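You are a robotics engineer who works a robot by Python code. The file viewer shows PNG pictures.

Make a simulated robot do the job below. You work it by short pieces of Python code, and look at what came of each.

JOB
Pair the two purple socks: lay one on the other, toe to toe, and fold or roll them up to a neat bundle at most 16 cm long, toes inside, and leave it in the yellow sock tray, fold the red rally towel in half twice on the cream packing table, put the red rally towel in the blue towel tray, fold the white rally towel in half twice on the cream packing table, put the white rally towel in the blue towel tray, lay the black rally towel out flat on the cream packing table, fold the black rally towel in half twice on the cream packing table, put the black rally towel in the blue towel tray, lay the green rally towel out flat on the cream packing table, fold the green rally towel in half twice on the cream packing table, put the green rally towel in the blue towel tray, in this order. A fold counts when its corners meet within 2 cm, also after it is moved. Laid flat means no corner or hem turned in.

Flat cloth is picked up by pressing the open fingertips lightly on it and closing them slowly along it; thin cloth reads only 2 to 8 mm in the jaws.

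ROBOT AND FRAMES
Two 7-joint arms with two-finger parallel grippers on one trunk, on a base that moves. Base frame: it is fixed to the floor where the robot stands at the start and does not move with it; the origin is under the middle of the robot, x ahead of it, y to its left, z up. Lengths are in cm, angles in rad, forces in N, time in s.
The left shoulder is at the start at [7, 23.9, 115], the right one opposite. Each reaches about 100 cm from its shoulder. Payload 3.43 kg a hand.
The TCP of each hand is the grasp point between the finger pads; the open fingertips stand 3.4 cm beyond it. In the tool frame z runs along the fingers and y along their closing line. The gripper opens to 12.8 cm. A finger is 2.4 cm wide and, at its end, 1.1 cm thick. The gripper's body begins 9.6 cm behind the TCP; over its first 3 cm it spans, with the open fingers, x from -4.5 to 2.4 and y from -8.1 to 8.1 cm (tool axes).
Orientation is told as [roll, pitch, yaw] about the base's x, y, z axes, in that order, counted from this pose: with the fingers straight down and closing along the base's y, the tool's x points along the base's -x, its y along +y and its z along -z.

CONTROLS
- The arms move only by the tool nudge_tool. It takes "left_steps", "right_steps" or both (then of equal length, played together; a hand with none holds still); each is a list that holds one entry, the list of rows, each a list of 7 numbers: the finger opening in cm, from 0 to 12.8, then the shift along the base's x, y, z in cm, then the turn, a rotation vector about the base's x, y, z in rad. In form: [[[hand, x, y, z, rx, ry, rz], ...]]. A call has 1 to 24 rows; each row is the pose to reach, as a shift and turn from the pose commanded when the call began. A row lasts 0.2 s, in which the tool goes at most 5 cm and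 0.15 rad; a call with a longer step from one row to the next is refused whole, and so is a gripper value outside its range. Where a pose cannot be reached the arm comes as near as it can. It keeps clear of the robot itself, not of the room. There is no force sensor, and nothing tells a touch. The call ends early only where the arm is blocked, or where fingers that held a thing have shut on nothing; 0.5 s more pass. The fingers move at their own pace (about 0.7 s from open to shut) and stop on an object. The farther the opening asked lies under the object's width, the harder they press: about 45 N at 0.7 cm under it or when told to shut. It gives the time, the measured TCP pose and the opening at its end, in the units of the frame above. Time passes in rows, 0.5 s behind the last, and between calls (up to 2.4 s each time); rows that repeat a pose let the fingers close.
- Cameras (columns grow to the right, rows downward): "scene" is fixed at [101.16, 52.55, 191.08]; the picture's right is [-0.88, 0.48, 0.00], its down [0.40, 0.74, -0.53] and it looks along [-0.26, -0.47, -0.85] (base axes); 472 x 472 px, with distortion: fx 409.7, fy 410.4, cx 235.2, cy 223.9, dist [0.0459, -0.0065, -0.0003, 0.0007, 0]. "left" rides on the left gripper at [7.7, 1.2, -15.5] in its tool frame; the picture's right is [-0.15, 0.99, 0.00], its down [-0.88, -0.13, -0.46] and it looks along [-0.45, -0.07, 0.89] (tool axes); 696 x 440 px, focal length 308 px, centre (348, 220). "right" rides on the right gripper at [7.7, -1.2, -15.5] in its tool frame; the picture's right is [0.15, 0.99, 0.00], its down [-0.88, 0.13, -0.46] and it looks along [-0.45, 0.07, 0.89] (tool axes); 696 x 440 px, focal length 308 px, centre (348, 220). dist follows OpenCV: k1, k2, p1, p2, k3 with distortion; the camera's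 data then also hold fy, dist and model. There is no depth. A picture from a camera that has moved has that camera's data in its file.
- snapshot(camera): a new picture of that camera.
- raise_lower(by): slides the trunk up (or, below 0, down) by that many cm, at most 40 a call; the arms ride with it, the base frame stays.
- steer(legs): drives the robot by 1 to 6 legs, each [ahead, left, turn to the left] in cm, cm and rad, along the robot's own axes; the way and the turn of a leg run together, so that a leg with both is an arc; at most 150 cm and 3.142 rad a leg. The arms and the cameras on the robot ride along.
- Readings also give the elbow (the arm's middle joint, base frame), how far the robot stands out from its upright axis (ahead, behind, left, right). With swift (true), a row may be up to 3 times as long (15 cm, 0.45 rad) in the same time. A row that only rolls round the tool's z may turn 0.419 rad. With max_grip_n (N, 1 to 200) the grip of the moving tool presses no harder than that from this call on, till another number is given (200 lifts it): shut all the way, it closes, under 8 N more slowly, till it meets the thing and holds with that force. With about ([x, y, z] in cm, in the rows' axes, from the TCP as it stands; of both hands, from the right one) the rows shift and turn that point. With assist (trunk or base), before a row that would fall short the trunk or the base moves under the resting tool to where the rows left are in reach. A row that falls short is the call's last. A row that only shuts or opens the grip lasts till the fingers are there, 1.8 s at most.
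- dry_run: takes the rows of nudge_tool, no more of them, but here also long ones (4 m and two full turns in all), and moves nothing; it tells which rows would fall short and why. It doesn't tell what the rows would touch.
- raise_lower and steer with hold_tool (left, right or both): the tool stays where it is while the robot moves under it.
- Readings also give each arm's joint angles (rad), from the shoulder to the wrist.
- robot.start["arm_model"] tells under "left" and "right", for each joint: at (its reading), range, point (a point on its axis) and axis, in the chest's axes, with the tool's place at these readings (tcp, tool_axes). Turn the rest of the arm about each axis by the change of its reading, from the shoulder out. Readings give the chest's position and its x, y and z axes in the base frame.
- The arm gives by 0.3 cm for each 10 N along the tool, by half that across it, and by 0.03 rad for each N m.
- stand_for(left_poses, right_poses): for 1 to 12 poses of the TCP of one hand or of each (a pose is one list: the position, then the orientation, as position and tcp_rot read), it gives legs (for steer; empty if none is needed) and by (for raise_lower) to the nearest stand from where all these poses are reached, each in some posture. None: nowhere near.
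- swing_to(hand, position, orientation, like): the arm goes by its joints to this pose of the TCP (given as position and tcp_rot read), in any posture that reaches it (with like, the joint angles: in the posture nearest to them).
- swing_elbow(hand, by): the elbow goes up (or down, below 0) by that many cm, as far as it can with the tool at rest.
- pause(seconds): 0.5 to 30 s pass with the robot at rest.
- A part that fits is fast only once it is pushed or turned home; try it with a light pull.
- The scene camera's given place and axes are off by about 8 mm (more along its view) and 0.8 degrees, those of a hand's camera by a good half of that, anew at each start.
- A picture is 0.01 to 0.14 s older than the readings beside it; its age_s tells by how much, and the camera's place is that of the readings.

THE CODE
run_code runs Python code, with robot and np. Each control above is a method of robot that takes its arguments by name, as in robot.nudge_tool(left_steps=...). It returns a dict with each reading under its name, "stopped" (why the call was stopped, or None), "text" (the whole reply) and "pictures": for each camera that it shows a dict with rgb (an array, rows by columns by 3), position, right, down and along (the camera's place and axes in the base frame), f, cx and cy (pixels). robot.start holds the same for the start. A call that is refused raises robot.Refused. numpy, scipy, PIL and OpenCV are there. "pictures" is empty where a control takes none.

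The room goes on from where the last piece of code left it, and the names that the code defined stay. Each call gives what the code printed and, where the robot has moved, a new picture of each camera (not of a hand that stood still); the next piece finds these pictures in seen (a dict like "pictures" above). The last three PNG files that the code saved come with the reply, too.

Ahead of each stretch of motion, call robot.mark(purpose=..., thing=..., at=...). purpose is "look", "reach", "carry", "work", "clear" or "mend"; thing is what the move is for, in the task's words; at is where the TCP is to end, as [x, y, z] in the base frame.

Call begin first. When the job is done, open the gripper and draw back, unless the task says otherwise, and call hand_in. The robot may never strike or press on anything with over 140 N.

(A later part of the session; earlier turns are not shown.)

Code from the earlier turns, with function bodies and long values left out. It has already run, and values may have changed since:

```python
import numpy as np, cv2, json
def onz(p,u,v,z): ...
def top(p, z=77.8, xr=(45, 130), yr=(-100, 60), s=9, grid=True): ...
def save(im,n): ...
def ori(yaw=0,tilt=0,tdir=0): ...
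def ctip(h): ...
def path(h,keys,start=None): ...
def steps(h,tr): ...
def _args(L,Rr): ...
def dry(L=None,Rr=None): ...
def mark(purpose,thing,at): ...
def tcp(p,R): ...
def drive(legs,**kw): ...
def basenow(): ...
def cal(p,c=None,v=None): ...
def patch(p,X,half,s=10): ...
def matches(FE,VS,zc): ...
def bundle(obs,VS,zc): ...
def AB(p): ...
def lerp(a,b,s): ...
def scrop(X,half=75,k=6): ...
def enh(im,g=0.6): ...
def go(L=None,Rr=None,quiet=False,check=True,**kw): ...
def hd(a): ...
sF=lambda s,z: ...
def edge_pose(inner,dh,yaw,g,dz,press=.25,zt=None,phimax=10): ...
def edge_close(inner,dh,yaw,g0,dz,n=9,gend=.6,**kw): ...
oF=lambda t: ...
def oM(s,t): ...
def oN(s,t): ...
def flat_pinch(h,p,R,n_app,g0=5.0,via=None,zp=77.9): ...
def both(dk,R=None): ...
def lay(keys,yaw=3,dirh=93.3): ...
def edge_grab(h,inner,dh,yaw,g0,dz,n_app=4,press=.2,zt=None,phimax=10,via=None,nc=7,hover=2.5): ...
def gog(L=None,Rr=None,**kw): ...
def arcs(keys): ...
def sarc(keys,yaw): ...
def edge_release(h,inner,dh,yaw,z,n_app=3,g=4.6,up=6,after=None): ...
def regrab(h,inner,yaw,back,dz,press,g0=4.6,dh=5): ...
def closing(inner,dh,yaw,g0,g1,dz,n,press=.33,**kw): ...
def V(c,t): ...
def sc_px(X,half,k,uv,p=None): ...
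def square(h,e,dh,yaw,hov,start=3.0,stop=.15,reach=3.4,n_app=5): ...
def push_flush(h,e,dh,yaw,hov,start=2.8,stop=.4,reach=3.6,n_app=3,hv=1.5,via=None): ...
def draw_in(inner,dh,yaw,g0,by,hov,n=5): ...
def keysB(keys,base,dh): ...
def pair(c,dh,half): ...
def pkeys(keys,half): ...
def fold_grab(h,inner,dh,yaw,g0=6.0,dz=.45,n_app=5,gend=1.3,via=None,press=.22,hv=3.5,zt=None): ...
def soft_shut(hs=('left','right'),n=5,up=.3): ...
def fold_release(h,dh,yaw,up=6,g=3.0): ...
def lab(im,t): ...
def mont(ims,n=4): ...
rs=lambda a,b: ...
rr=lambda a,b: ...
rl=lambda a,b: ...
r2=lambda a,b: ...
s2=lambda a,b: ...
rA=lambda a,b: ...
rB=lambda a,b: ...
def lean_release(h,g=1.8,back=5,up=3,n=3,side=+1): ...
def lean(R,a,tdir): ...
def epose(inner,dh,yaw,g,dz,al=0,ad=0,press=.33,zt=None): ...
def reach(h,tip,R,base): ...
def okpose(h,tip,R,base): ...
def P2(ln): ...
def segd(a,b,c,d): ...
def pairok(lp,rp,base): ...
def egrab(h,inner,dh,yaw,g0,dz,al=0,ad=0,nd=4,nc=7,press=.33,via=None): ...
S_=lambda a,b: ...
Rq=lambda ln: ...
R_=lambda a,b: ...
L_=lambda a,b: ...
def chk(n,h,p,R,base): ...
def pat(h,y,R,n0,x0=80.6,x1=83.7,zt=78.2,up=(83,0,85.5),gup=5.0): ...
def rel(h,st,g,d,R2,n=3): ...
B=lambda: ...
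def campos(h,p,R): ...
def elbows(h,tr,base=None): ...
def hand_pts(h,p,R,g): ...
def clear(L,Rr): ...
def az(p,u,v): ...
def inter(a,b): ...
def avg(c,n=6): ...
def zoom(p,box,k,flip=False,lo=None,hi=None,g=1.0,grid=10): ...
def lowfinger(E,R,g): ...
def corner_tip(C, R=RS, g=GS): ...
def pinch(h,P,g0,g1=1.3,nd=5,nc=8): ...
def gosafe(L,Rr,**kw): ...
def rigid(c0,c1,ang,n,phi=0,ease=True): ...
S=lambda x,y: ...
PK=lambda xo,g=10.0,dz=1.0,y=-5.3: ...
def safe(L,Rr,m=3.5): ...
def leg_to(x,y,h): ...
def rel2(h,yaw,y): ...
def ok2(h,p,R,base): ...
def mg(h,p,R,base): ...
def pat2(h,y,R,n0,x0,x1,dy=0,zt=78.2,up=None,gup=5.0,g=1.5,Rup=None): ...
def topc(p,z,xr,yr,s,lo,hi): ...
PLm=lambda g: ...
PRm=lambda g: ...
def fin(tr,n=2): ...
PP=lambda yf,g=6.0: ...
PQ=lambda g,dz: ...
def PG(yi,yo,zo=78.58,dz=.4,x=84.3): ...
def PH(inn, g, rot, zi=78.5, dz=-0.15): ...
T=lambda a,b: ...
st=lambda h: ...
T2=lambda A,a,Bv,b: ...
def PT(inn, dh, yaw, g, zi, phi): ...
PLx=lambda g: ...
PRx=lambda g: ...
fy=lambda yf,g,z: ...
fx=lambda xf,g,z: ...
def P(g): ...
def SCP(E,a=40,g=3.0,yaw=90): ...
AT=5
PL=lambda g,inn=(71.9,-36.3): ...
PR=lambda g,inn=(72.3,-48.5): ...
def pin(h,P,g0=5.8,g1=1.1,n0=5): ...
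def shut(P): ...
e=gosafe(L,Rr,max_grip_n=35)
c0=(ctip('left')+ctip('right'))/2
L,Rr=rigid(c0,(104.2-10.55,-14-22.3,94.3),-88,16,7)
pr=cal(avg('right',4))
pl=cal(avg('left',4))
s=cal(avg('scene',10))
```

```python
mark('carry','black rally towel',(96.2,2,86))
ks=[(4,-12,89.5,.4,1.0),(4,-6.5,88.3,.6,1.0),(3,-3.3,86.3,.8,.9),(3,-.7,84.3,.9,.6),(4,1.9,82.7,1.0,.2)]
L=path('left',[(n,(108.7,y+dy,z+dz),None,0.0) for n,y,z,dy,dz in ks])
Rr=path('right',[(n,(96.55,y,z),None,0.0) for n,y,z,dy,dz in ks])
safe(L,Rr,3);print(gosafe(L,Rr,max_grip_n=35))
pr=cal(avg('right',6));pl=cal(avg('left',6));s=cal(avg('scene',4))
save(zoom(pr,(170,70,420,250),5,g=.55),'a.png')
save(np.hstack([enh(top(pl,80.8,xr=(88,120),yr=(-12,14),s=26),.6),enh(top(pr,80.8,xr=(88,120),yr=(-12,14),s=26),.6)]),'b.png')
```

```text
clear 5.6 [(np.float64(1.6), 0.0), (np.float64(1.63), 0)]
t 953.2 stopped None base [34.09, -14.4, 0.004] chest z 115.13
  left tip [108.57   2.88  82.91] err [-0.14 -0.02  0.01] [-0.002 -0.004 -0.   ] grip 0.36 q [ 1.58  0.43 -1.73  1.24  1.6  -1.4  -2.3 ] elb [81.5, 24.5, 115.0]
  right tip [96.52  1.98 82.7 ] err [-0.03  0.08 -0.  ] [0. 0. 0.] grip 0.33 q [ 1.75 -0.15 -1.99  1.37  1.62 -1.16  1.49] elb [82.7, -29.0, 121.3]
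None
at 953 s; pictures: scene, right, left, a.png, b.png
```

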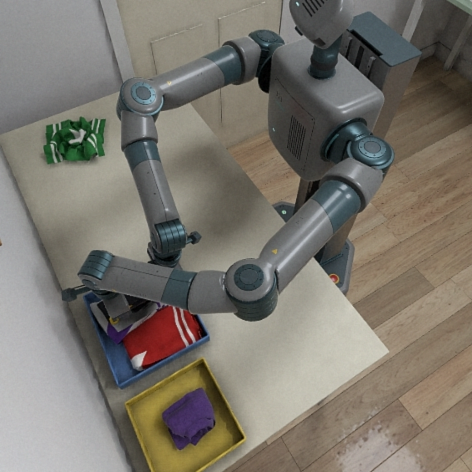

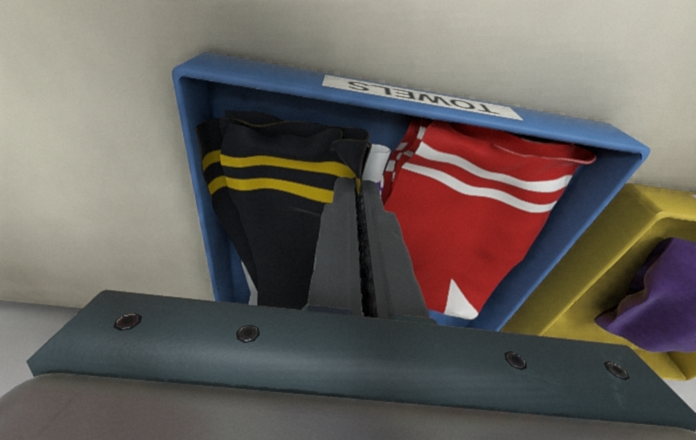

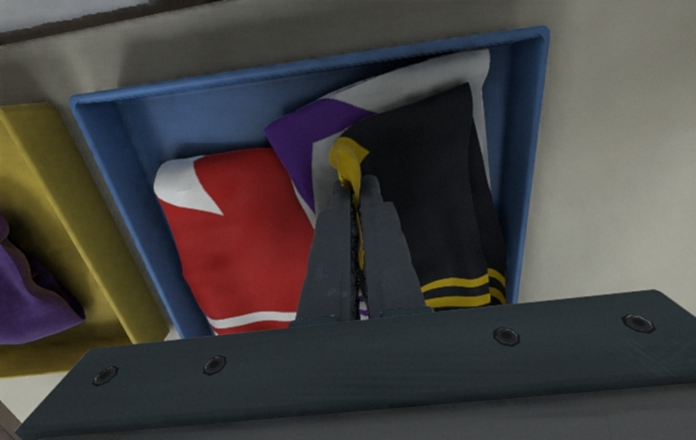

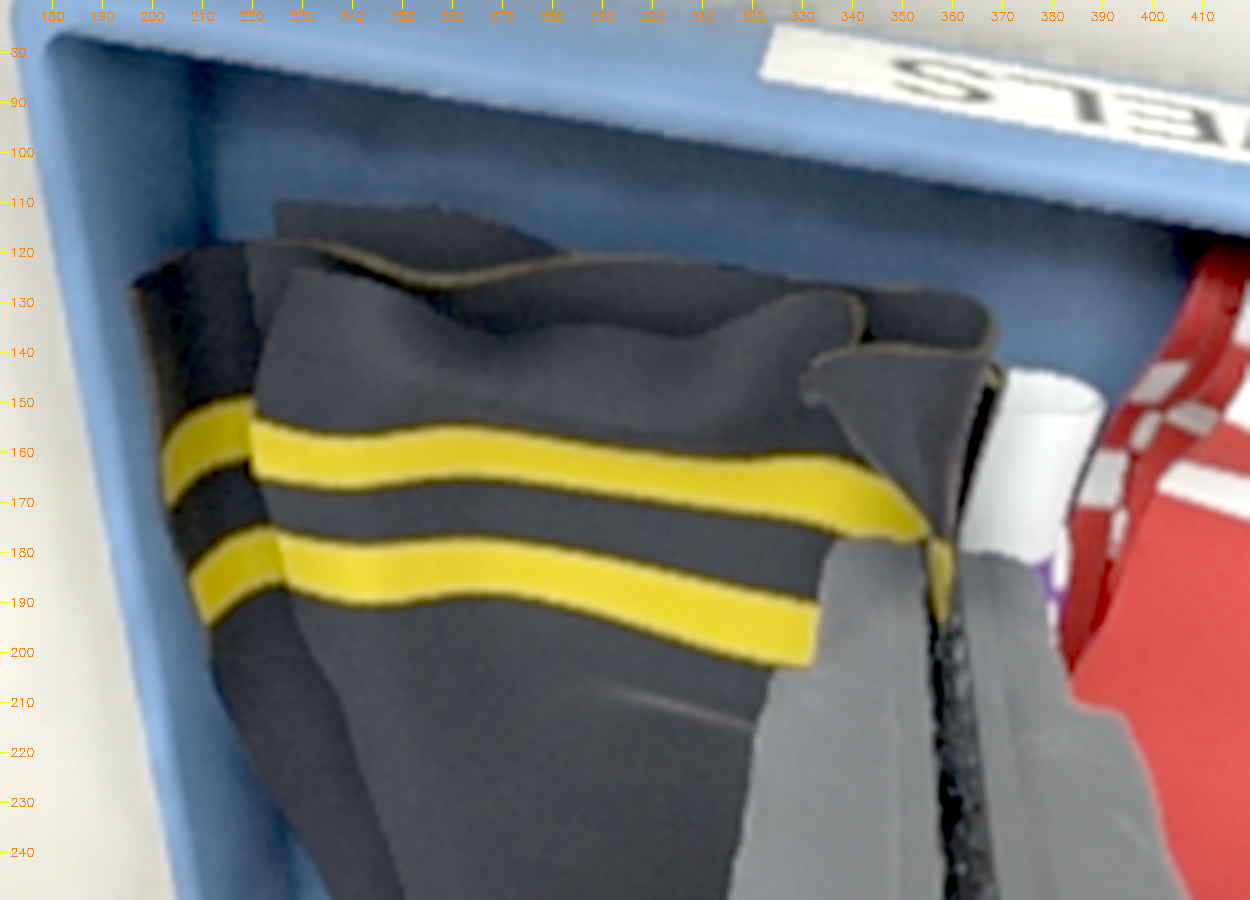

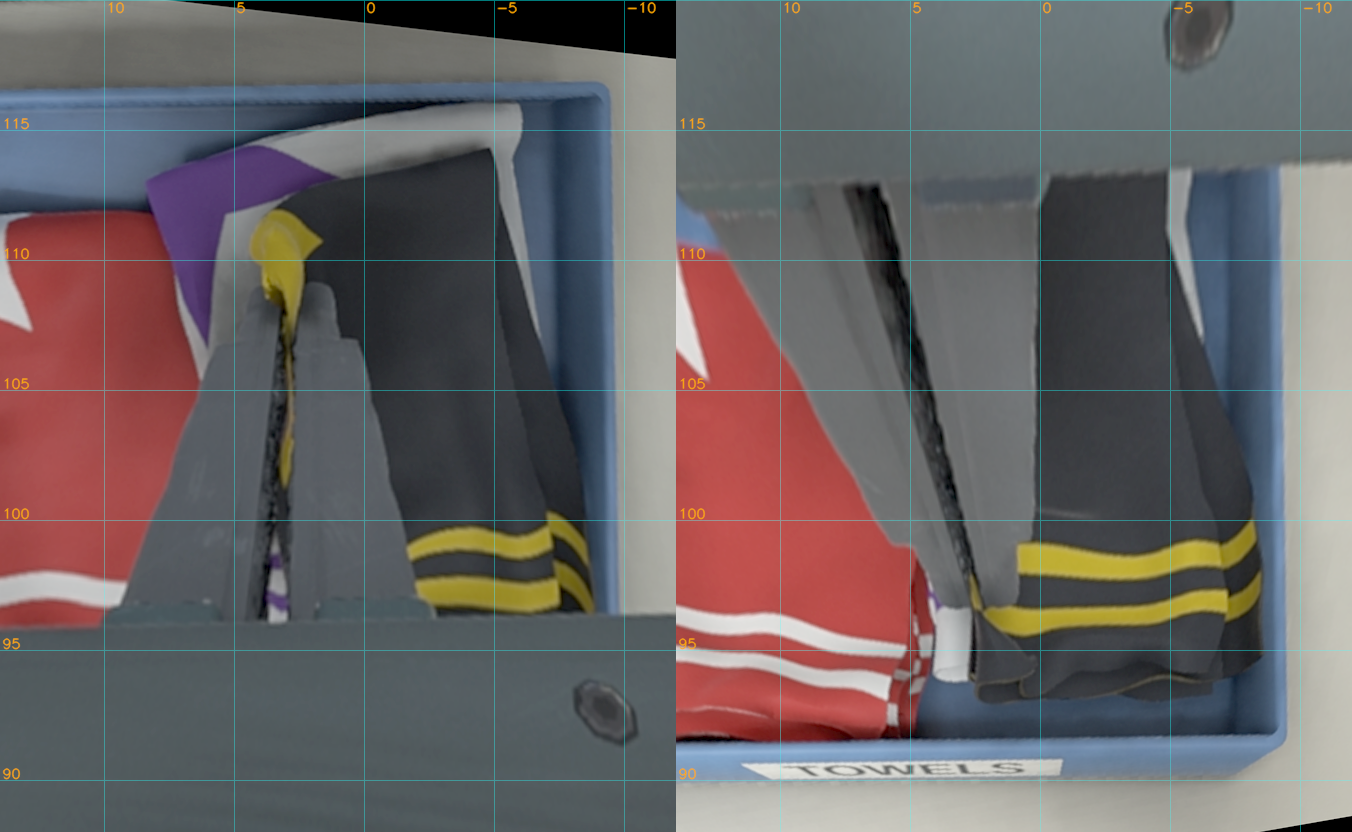

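```python
mark('carry','black rally towel',(97.2,3.2,85.8))
L=path('left',[(5,(109.5,3.4,82.6),None,0.0)])
Rr=path('right',[(5,(97.55,3.2,82.6),None,0.0)])
A0=pr
safe(L,Rr,3);print(gosafe(L,Rr,max_grip_n=35))
pr=cal(avg('right',8));pl=cal(avg('left',6))
save(zoom(pr,(160,70,410,250),5,g=.55),'a.png')
save(np.hstack([enh(top(pl,80.8,xr=(88,120),yr=(-12,14),s=26),.6),enh(top(pr,80.8,xr=(88,120),yr=(-12,14),s=26),.6)]),'b.png')
```

```text
clear 5.4 [(np.float64(0.2), 0), (np.float64(0.33), 0)]
t 955.1 stopped None base [34.09, -14.4, 0.004] chest z 115.13
  left tip [109.39   3.35  82.64] err [-0.12 -0.05  0.04] [-0.002 -0.004 -0.   ] grip 0.36 q [ 1.57  0.42 -1.73  1.19  1.6  -1.4  -2.34] elb [81.7, 24.1, 114.7]
  right tip [97.49  3.25 82.64] err [-0.06  0.05  0.04] [-0.     0.    -0.002] grip 0.33 q [ 1.73 -0.18 -1.98  1.3   1.63 -1.17  1.45] elb [82.5, -27.6, 120.6]
None
at 955 s; pictures: scene, right, left, a.png, b.png
```

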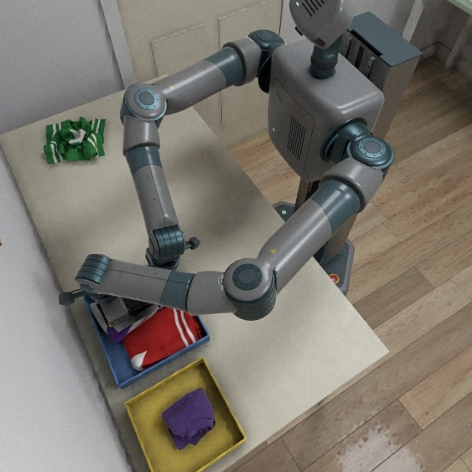

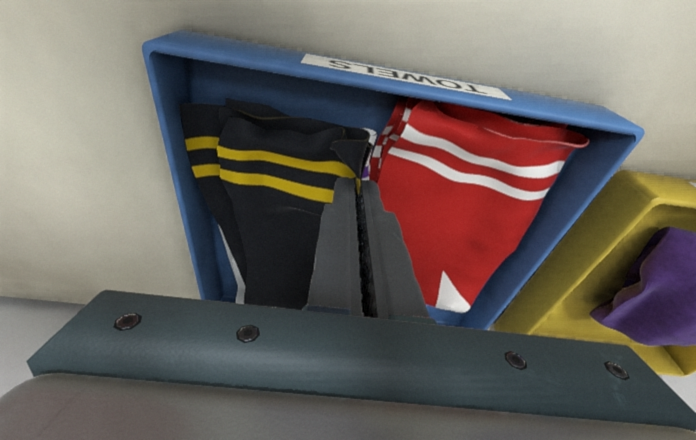

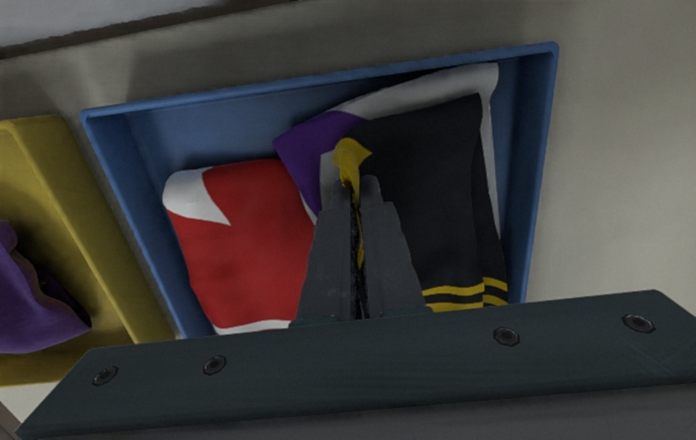

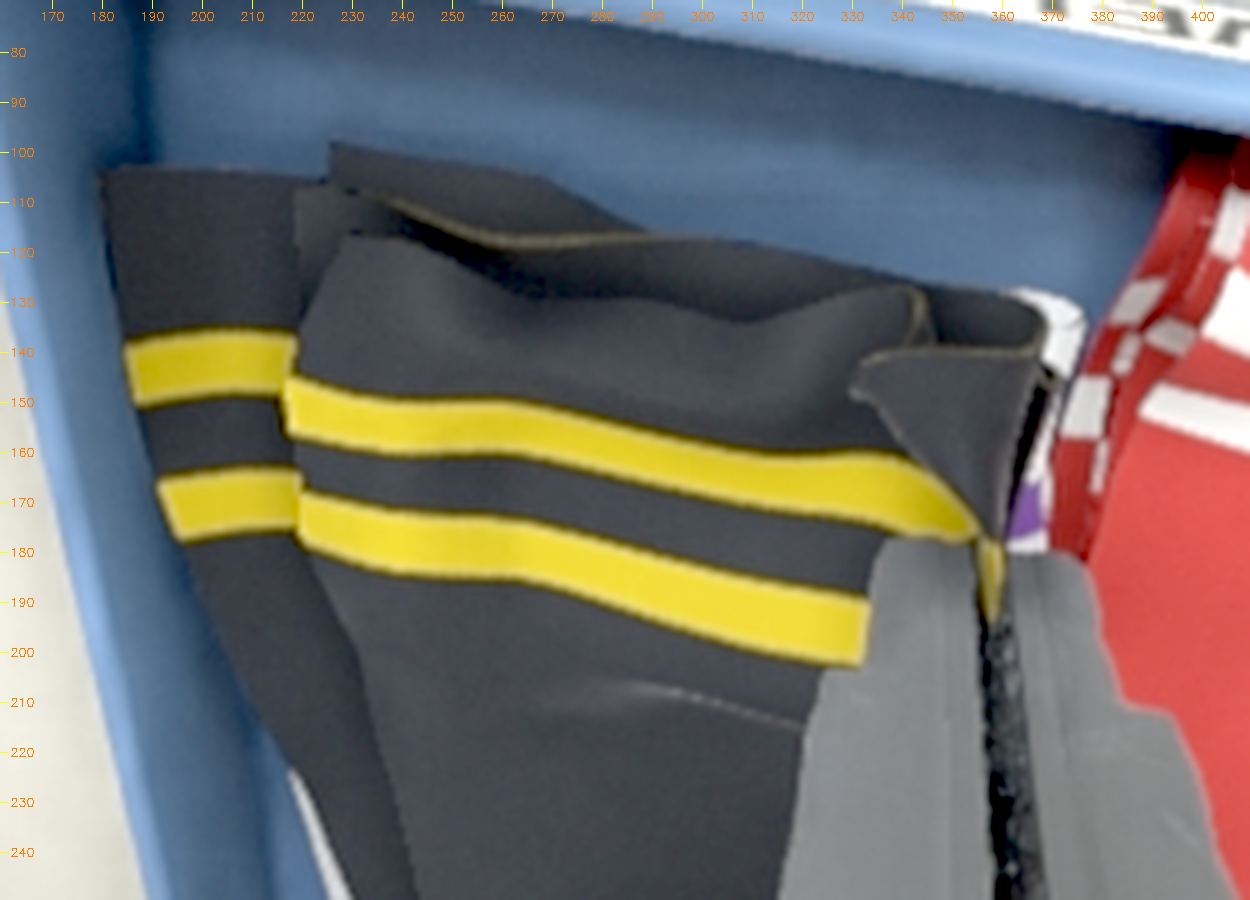

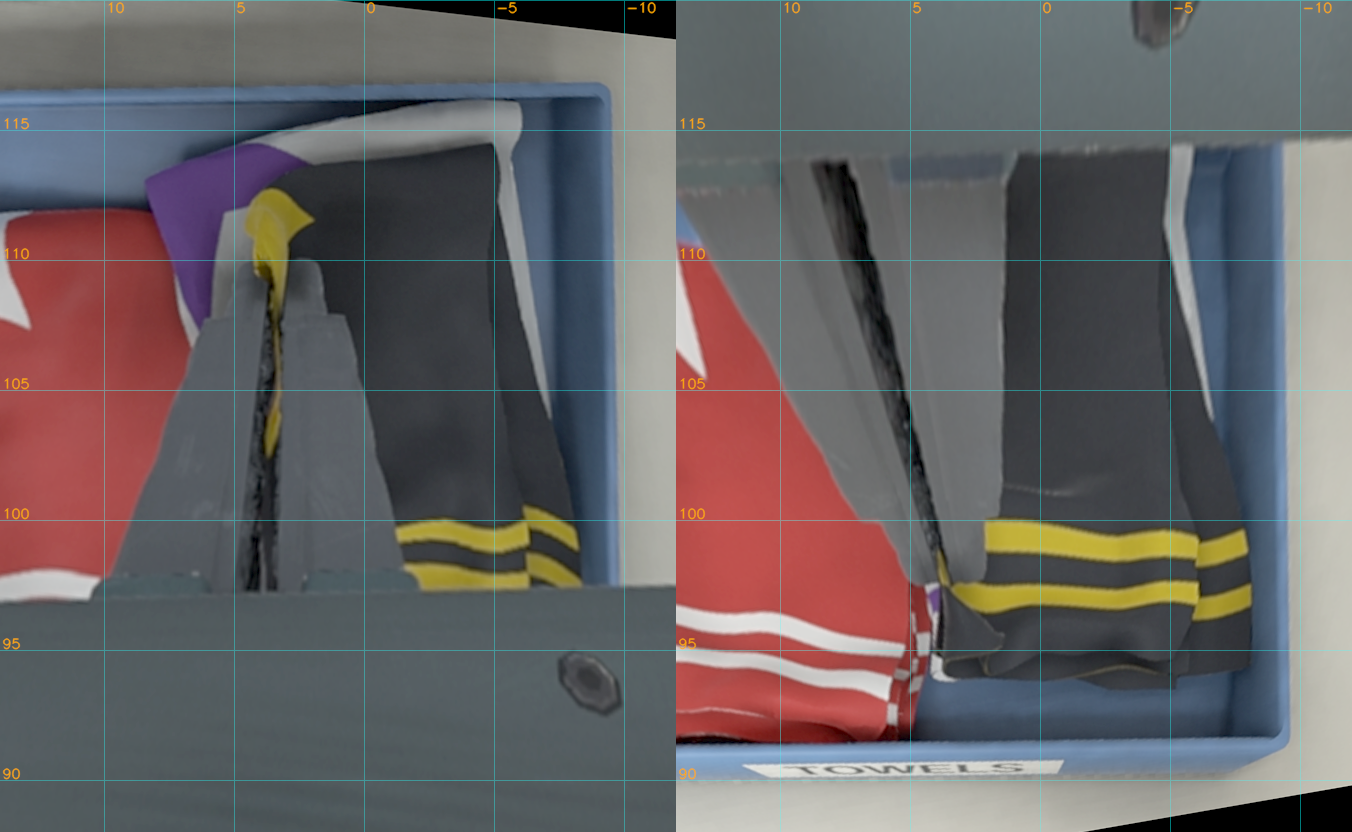

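```python
mark('work','black rally towel',(97.2,0.4,85.8))
L=path('left',[(7,(109.5,1.4,82.5),None,0.0)])
Rr=path('right',[(7,(97.55,0.4,82.4),None,0.0)])
safe(L,Rr,3);print(gosafe(L,Rr,max_grip_n=35))
pr=cal(avg('right',8));pl=cal(avg('left',6))
save(zoom(pr,(170,70,420,250),5,g=.55),'a.png')
save(np.hstack([enh(top(pl,80.8,xr=(88,120),yr=(-12,14),s=26),.6),enh(top(pr,80.8,xr=(88,120),yr=(-12,14),s=26),.6)]),'b.png')
```

```text
clear 5.4 [(np.float64(0.29), 0), (np.float64(0.4), 0)]
t 957.0 stopped None base [34.09, -14.4, 0.004] chest z 115.1
  left tip [109.41   1.34  82.57] err [-0.1  -0.06  0.07] [ 0.    -0.004  0.   ] grip 0.36 q [ 1.57  0.39 -1.72  1.18  1.6  -1.4  -2.31] elb [82.2, 22.7, 114.5]
  right tip [97.48  0.4  82.4 ] err [-0.07 -0.    0.01] [-0.     0.001  0.   ] grip 0.33 q [ 1.75 -0.12 -2.    1.38  1.62 -1.14  1.47] elb [83.0, -30.2, 121.3]
None
at 957 s; pictures: scene, right, left, a.png, b.png
```

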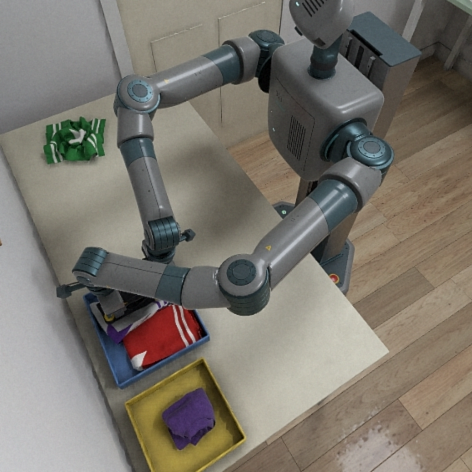

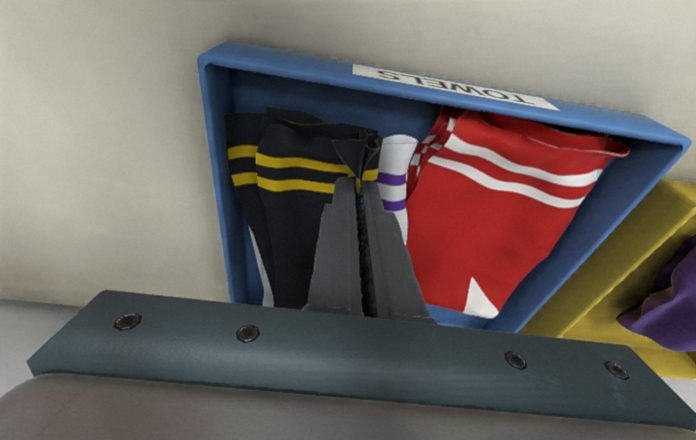

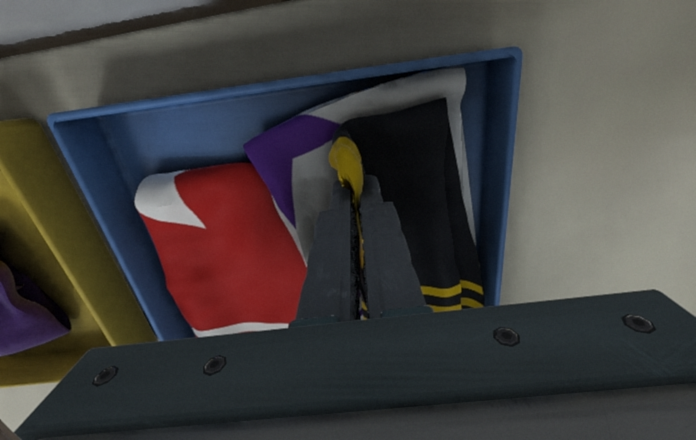

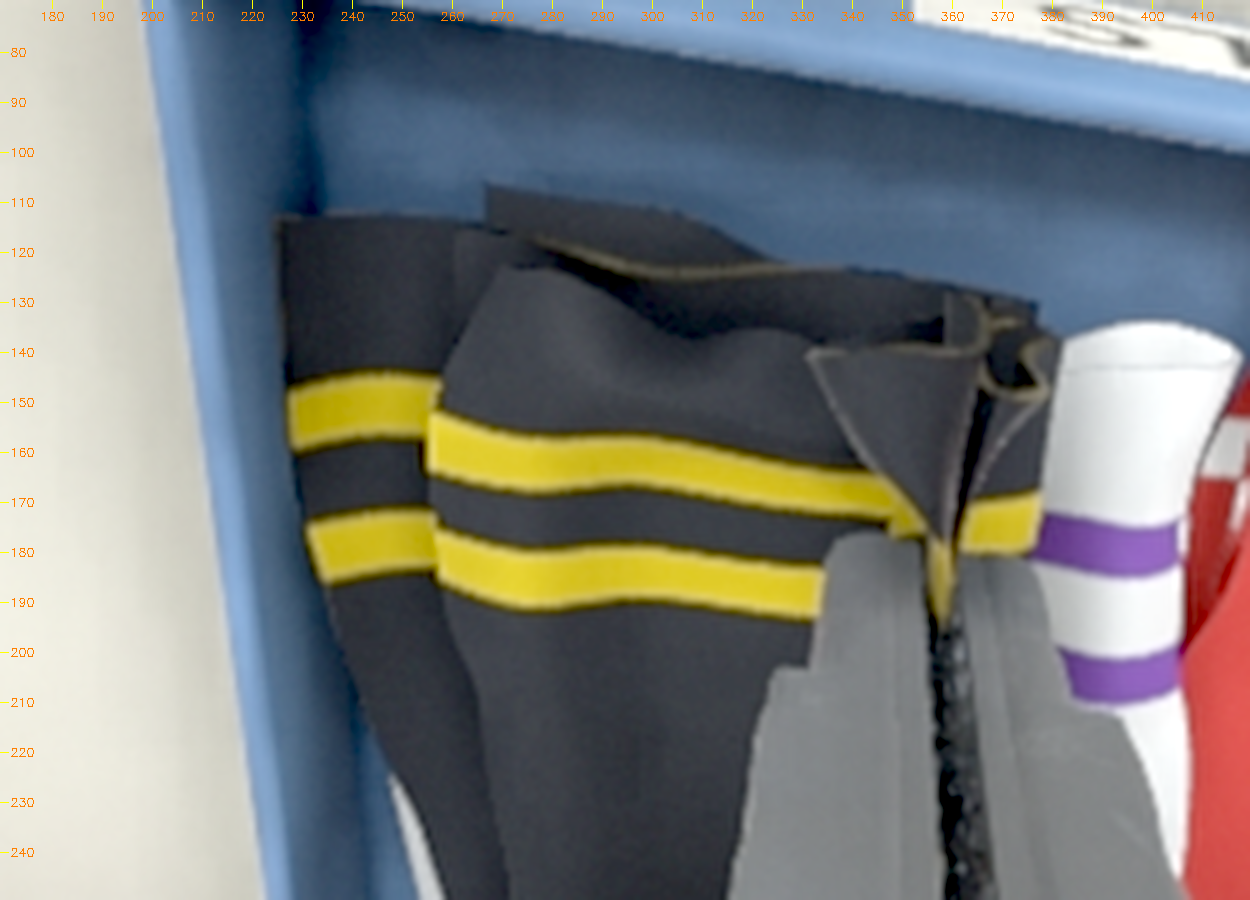

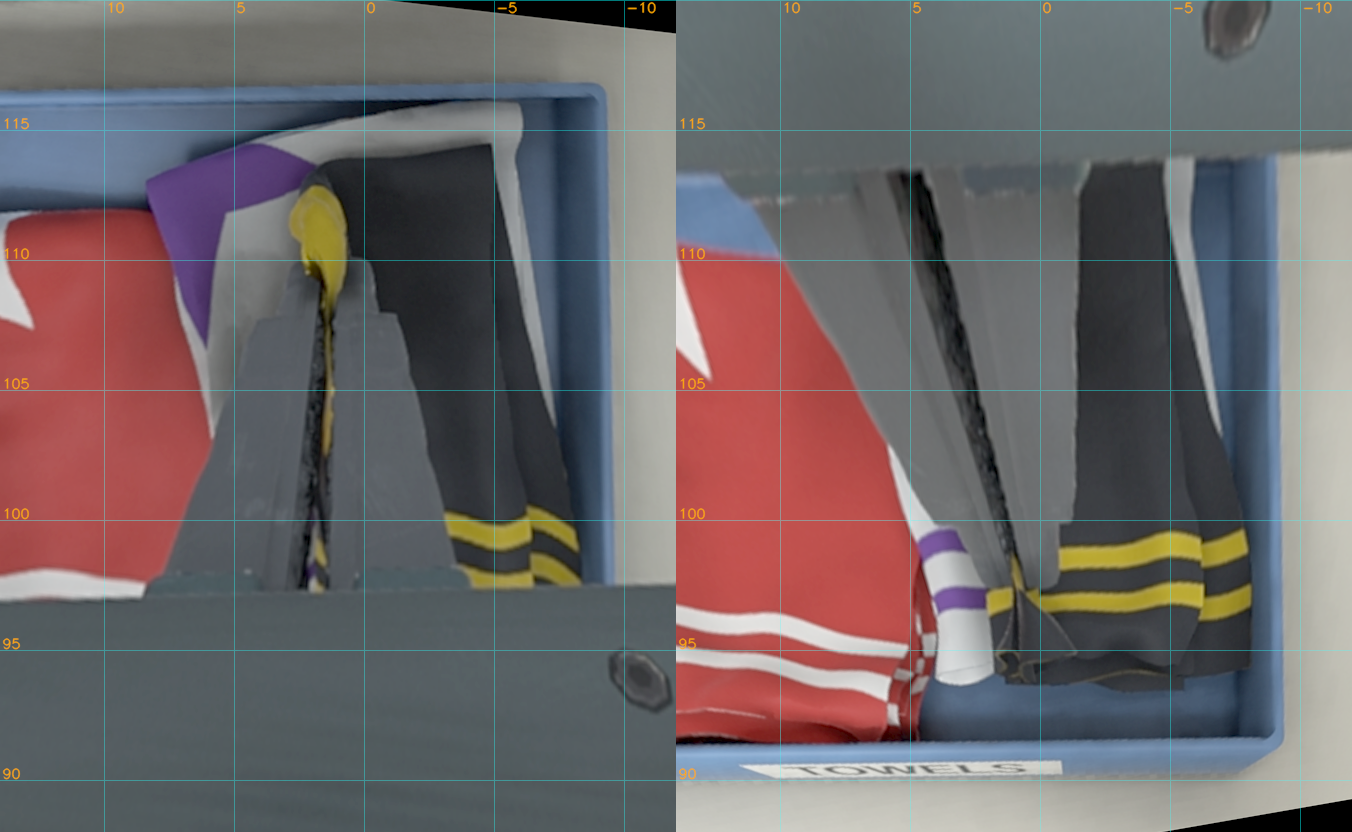

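```python
mark('mend','black rally towel',(97.3,-7.4,94.2))
ks=[(4,-1.0,86.8),(4,-4.0,90.6),(4,-7.4,90.9)]
L=path('left',[(n,(109.5,y+1.2,z+.6),None,0.0) for n,y,z in ks])
Rr=path('right',[(n,(97.55,y,z),None,0.0) for n,y,z in ks])
safe(L,Rr,3);print(gosafe(L,Rr,max_grip_n=35))
pr=cal(avg('right',8));pl=cal(avg('left',6));s=cal(avg('scene',8))
save(np.hstack([zoom(pr,(290,80,430,220),6,g=.55),zoom(pl,(290,70,430,210),6,g=.55)]),'a.png')
save(enh(scrop((102,-6,84),40,11),.55),'b.png')
```

```text
clear 5.4 [(np.float64(1.41), 0), (np.float64(1.42), 0)]
t 960.7 stopped None base [34.09, -14.4, 0.004] chest z 115.22
  left tip [109.34  -6.18  91.61] err [-0.17  0.02  0.11] [-0.002 -0.004 -0.   ] grip 0.36 q [ 1.67  0.26 -1.66  1.12  1.66 -1.52 -2.25] elb [83.4, 17.2, 119.2]
  right tip [97.48 -7.42 90.88] err [-0.07 -0.02 -0.01] [-0.     0.001  0.   ] grip 0.3 q [ 1.88  0.08 -1.94  1.58  1.67 -1.21  1.44] elb [82.4, -38.7, 127.4]
None
at 961 s; pictures: scene, right, left, a.png, b.png
```

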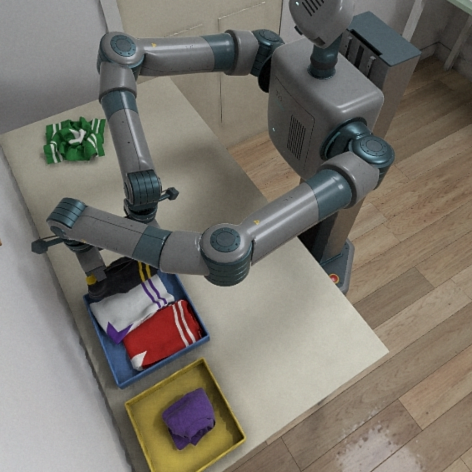

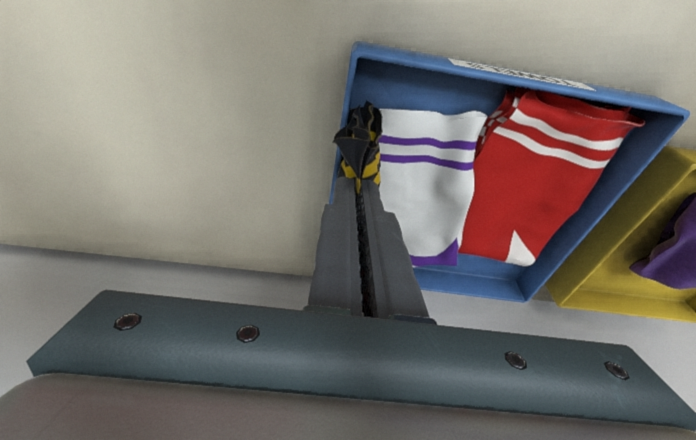

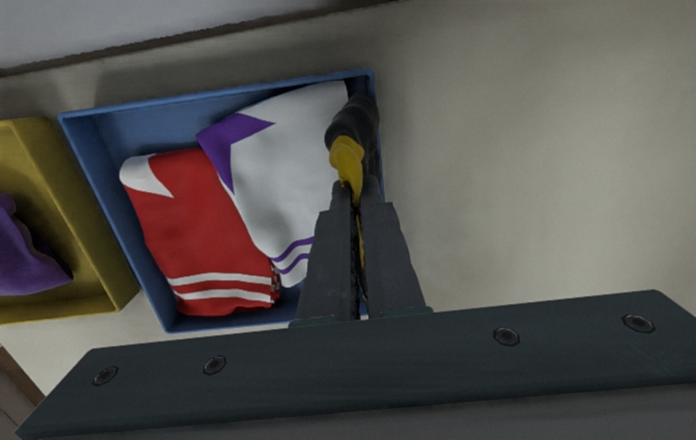

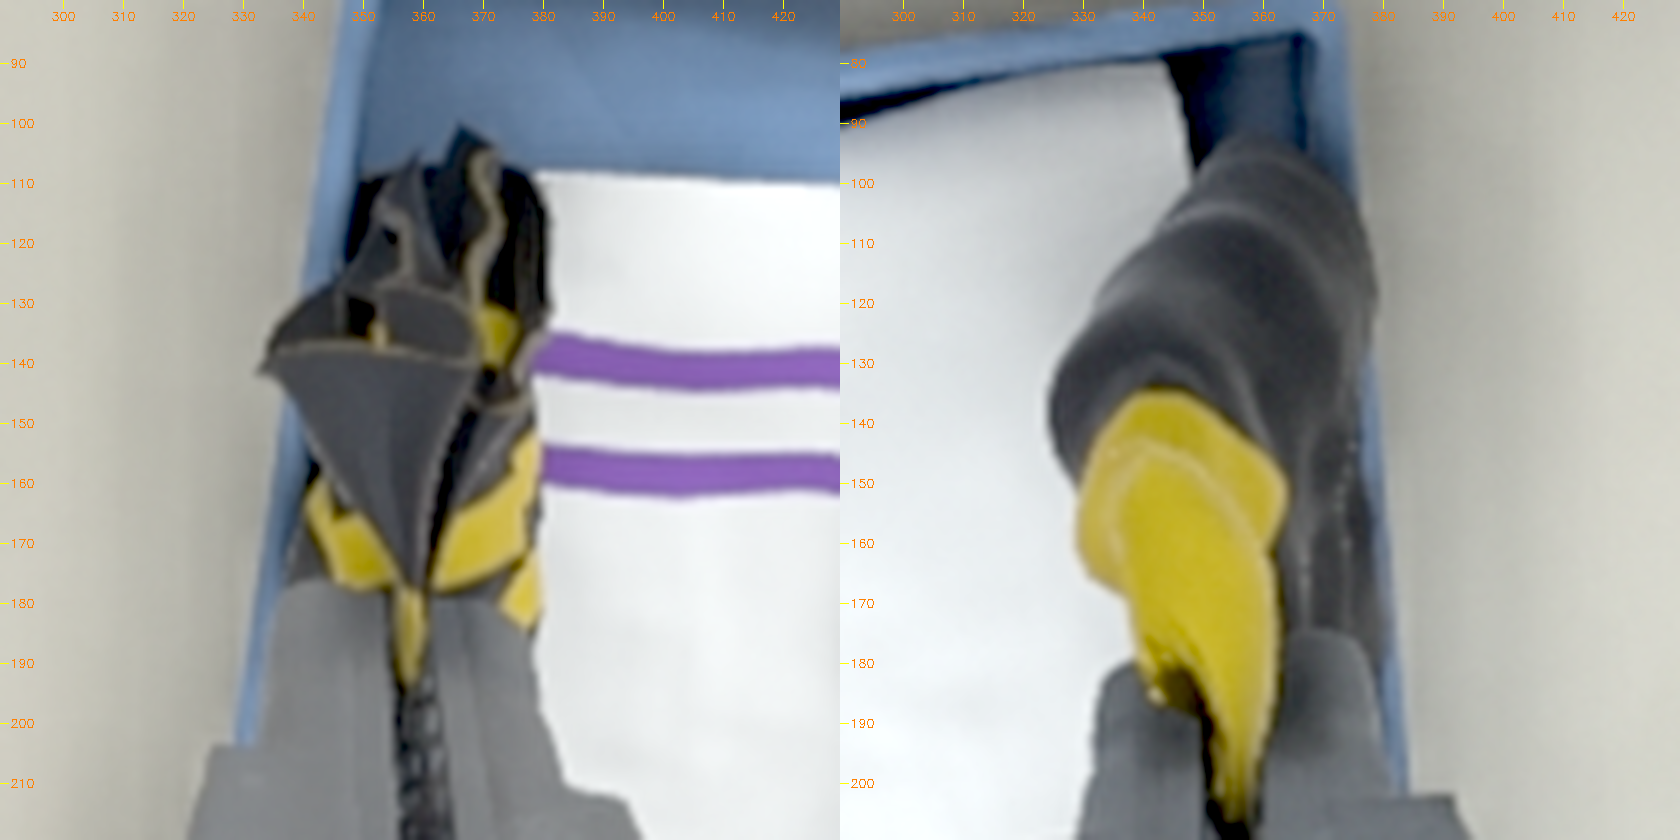

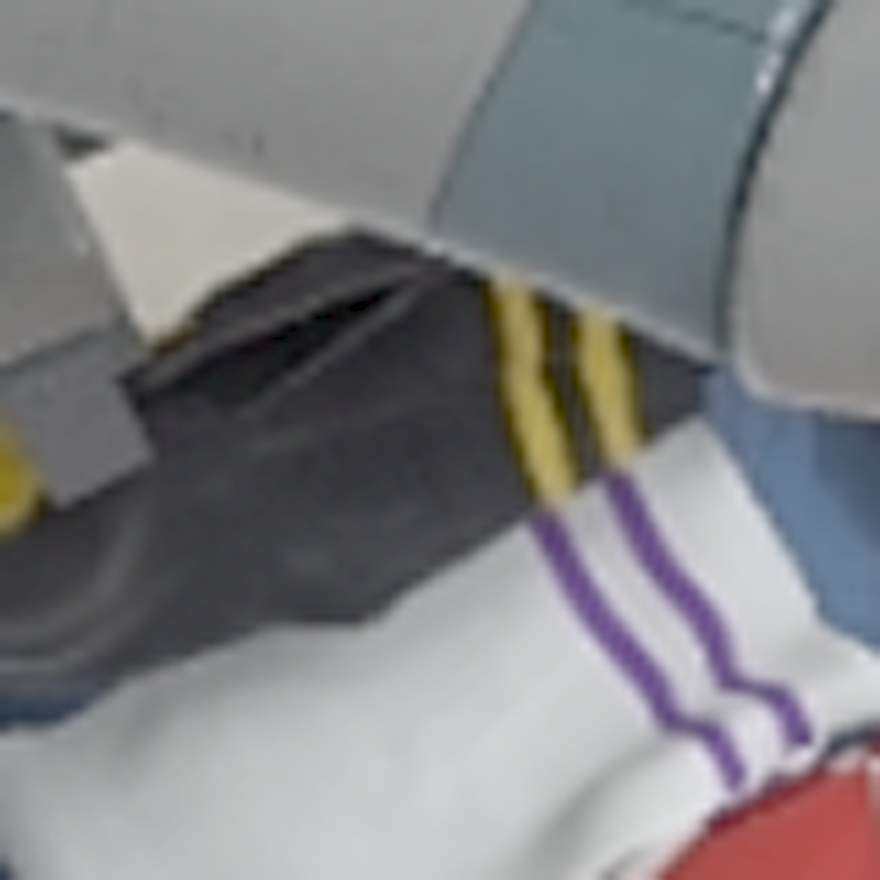

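```python
for nm,px in (('C4',(349,110)),('C3',(366,101)),('C2',(359,105)),('C1',(355,114))): print(nm,onz(pr,*px,81).round(1))
mark('mend','black rally towel',(97.3,0.8,85.8))
ks=[(2,-8.0,90.7),(3,-7.7,89.3),(3,-5.6,88.0),(3,-2.8,86.0),(4,0.2,82.9)]
L=path('left',[(n,(109.5,y+dy,z+dz),None,0.0) for (n,y,z),dy,dz in zip(ks,(2.2,2.8,2.6,2.2,1.6),(.7,1.0,.9,.6,.2))])
Rr=path('right',[(n,(97.55,y,z),None,0.0) for n,y,z in ks])
safe(L,Rr,3);print(gosafe(L,Rr,max_grip_n=35))
pr=cal(avg('right',8));pl=cal(avg('left',6))
save(zoom(pr,(170,70,420,250),5,g=.55),'a.png')
save(np.hstack([enh(top(pl,80.8,xr=(88,120),yr=(-12,14),s=26),.6),enh(top(pr,80.8,xr=(88,120),yr=(-12,14),s=26),.6)]),'b.png')
```

```text
C4 [95.7 -8.2 81. ]
C3 [94.7 -6.9 81. ]
C2 [95.2 -7.4 81. ]
C1 [96.  -7.6 81. ]
clear 5.6 [(np.float64(1.16), 0), (np.float64(1.2), 0)]
t 964.8 stopped None base [34.09, -14.4, 0.004] chest z 115.12
  left tip [109.34   1.84  83.14] err [-0.17  0.04  0.04] [ 0.    -0.004  0.   ] grip 0.36 q [ 1.57  0.4  -1.71  1.19  1.6  -1.41 -2.32] elb [82.0, 23.2, 114.7]
  right tip [97.46  0.23 82.9 ] err [-0.09  0.03 -0.  ] [0. 0. 0.] grip 0.3 q [ 1.75 -0.11 -1.99  1.39  1.61 -1.16  1.47] elb [83.0, -30.6, 121.5]
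None
at 965 s; pictures: scene, right, left, a.png, b.png
```

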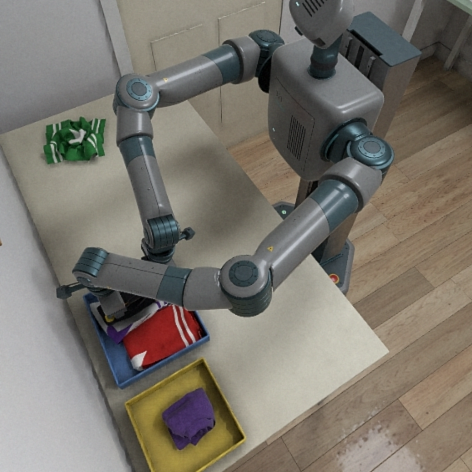

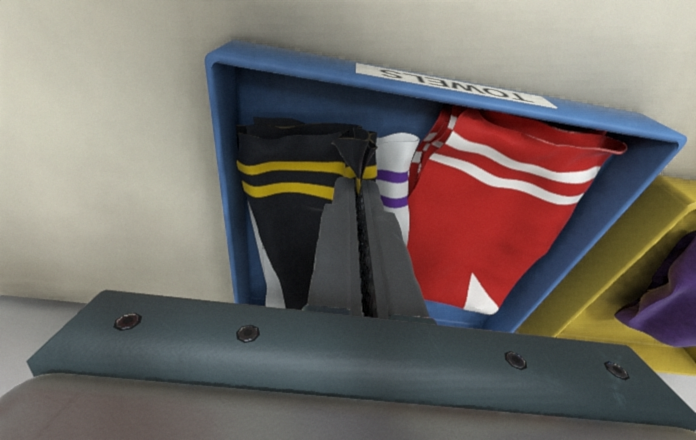

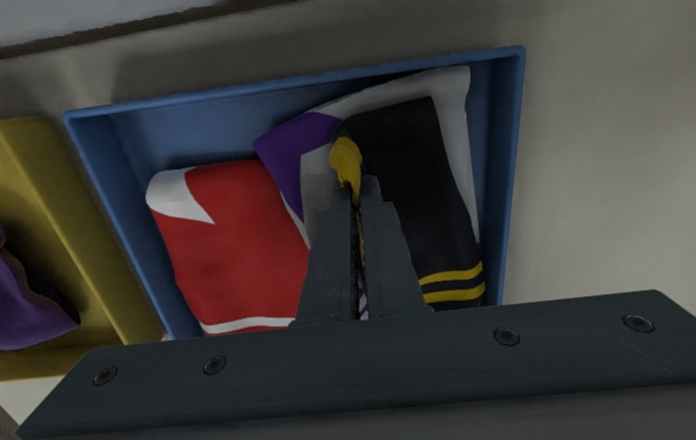

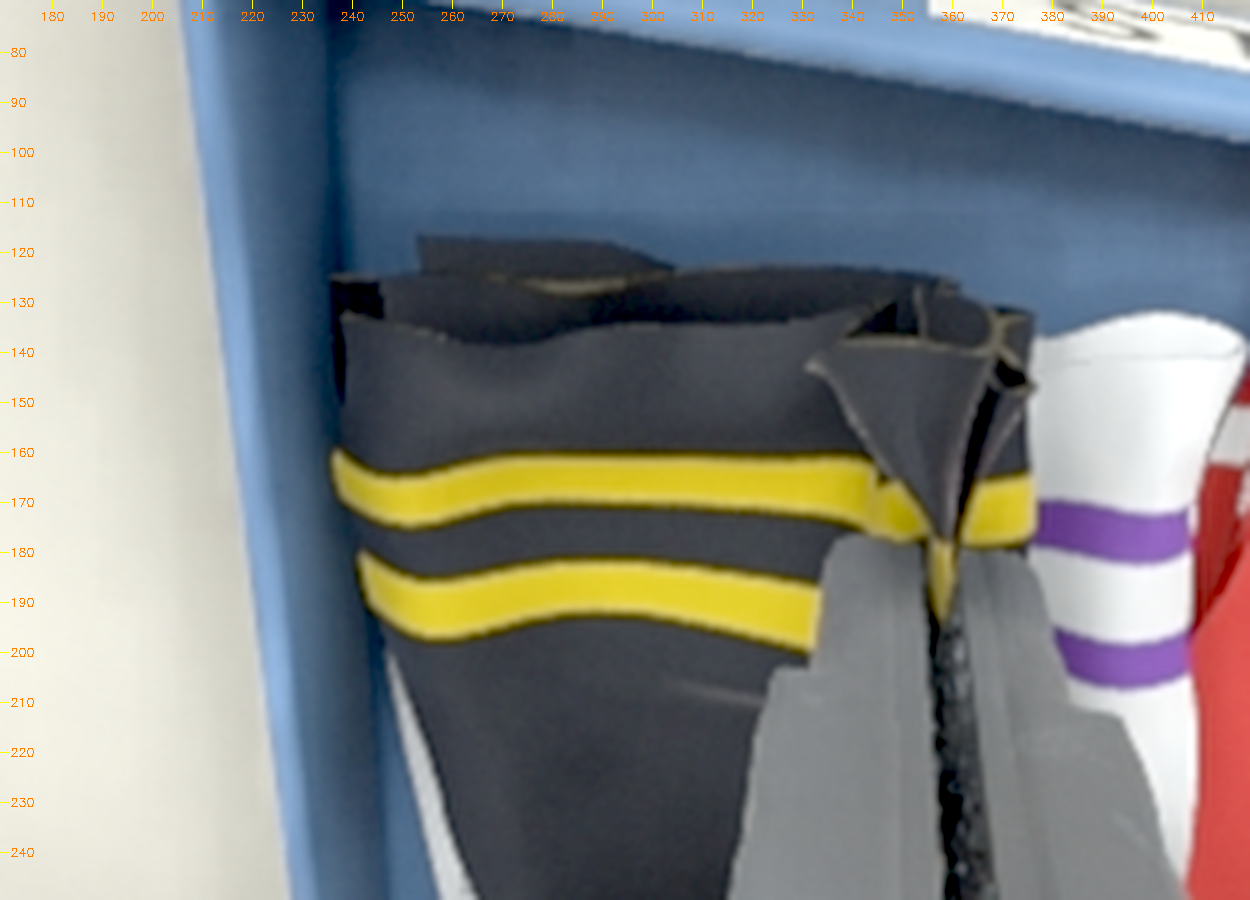

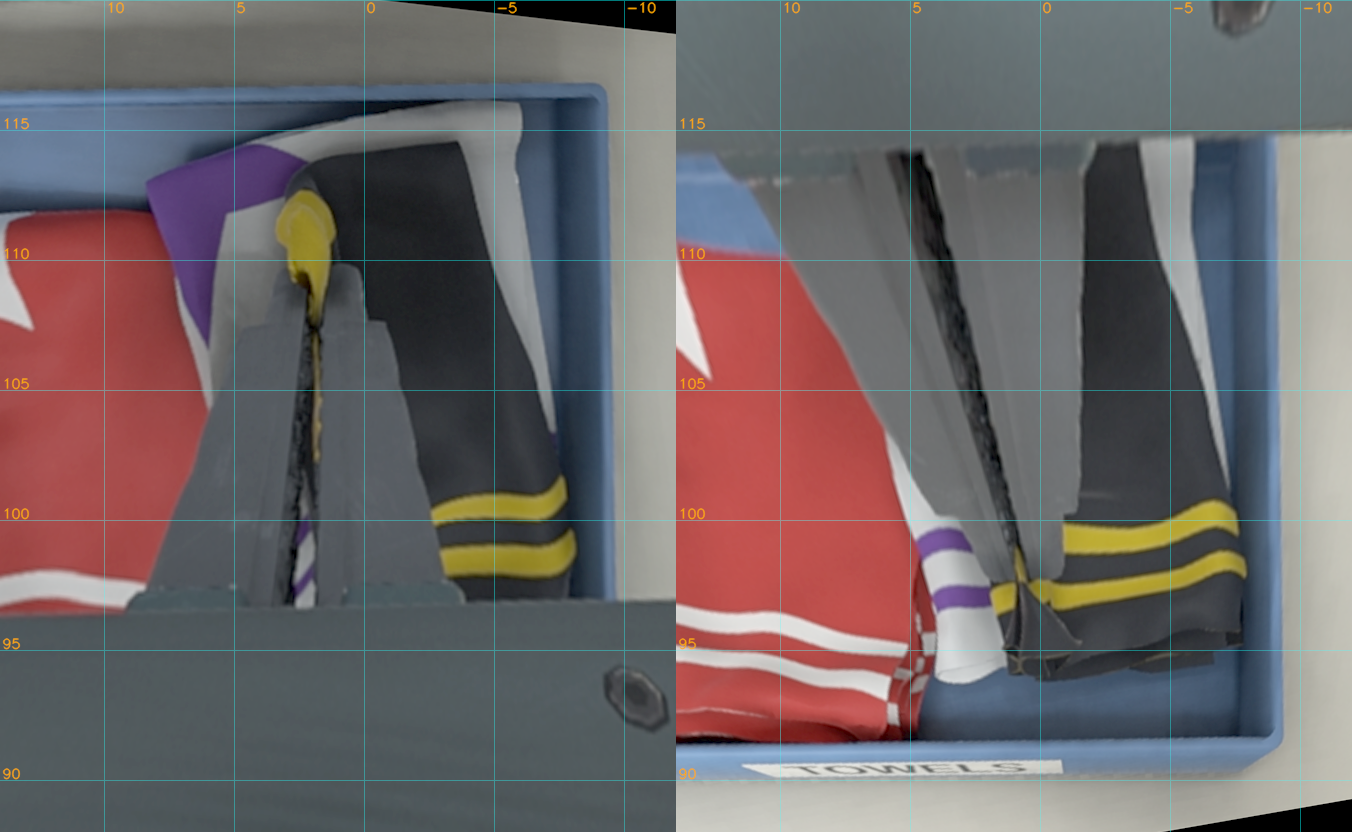

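```python
mark('carry','black rally towel',(97.3,0.8,85.7))
L=path('left',[(4,(109.5,3.7,82.4),None,0.0)]);Rr=path('right',[(4,(97.55,0.7,82.3),None,0.0)])
safe(L,Rr,3);print(gosafe(L,Rr,max_grip_n=35,quiet=True))
mark('clear','black rally towel',(96.5,1,93))
pL,pR=ctip('left'),ctip('right')
L=path('left',[(4,pL+[0,1.3,.1],None,3.4),(5,pL+[0,1.5,7.5],None,4.2)])
Rr=path('right',[(4,pR+[0,1.3,.1],None,3.4),(5,pR+[0,1.5,7.5],None,4.2)])
safe(L,Rr,3);print(gosafe(L,Rr,max_grip_n=35))
pr=cal(avg('right',8));pl=cal(avg('left',8));s=cal(avg('scene',8))
save(np.hstack([zoom(pr,(210,70,420,230),4,g=.55),zoom(pl,(280,150,490,310),4,g=.55)]),'a.png')
save(np.hstack([enh(top(pl,80.8,xr=(88,120),yr=(-12,14),s=26),.6),enh(top(pr,80.8,xr=(88,120),yr=(-12,14),s=26),.6)]),'b.png')
```

```text
clear 5.7 [(np.float64(0.51), 0), (np.float64(0.2), 0)]
None
clear 5.7 [(np.float64(2.23), 0), (np.float64(2.23), 0)]
t 969.4 stopped None base [34.1, -14.4, 0.004] chest z 115.1
  left tip [109.36   5.26  89.96] err [-0.15  0.05  0.06] [ 0.001 -0.004  0.   ] grip 4.08 q [ 1.66  0.46 -1.68  1.22  1.64 -1.5  -2.36] elb [81.0, 25.6, 118.3]
  right tip [97.48  2.17 89.85] err [-0.07 -0.03  0.06] [ 0.002  0.001 -0.002] grip 4.32 q [ 1.83 -0.13 -1.9   1.34  1.7  -1.25  1.42] elb [82.1, -29.6, 125.0]
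None
at 969 s; pictures: scene, right, left, a.png, b.png
```

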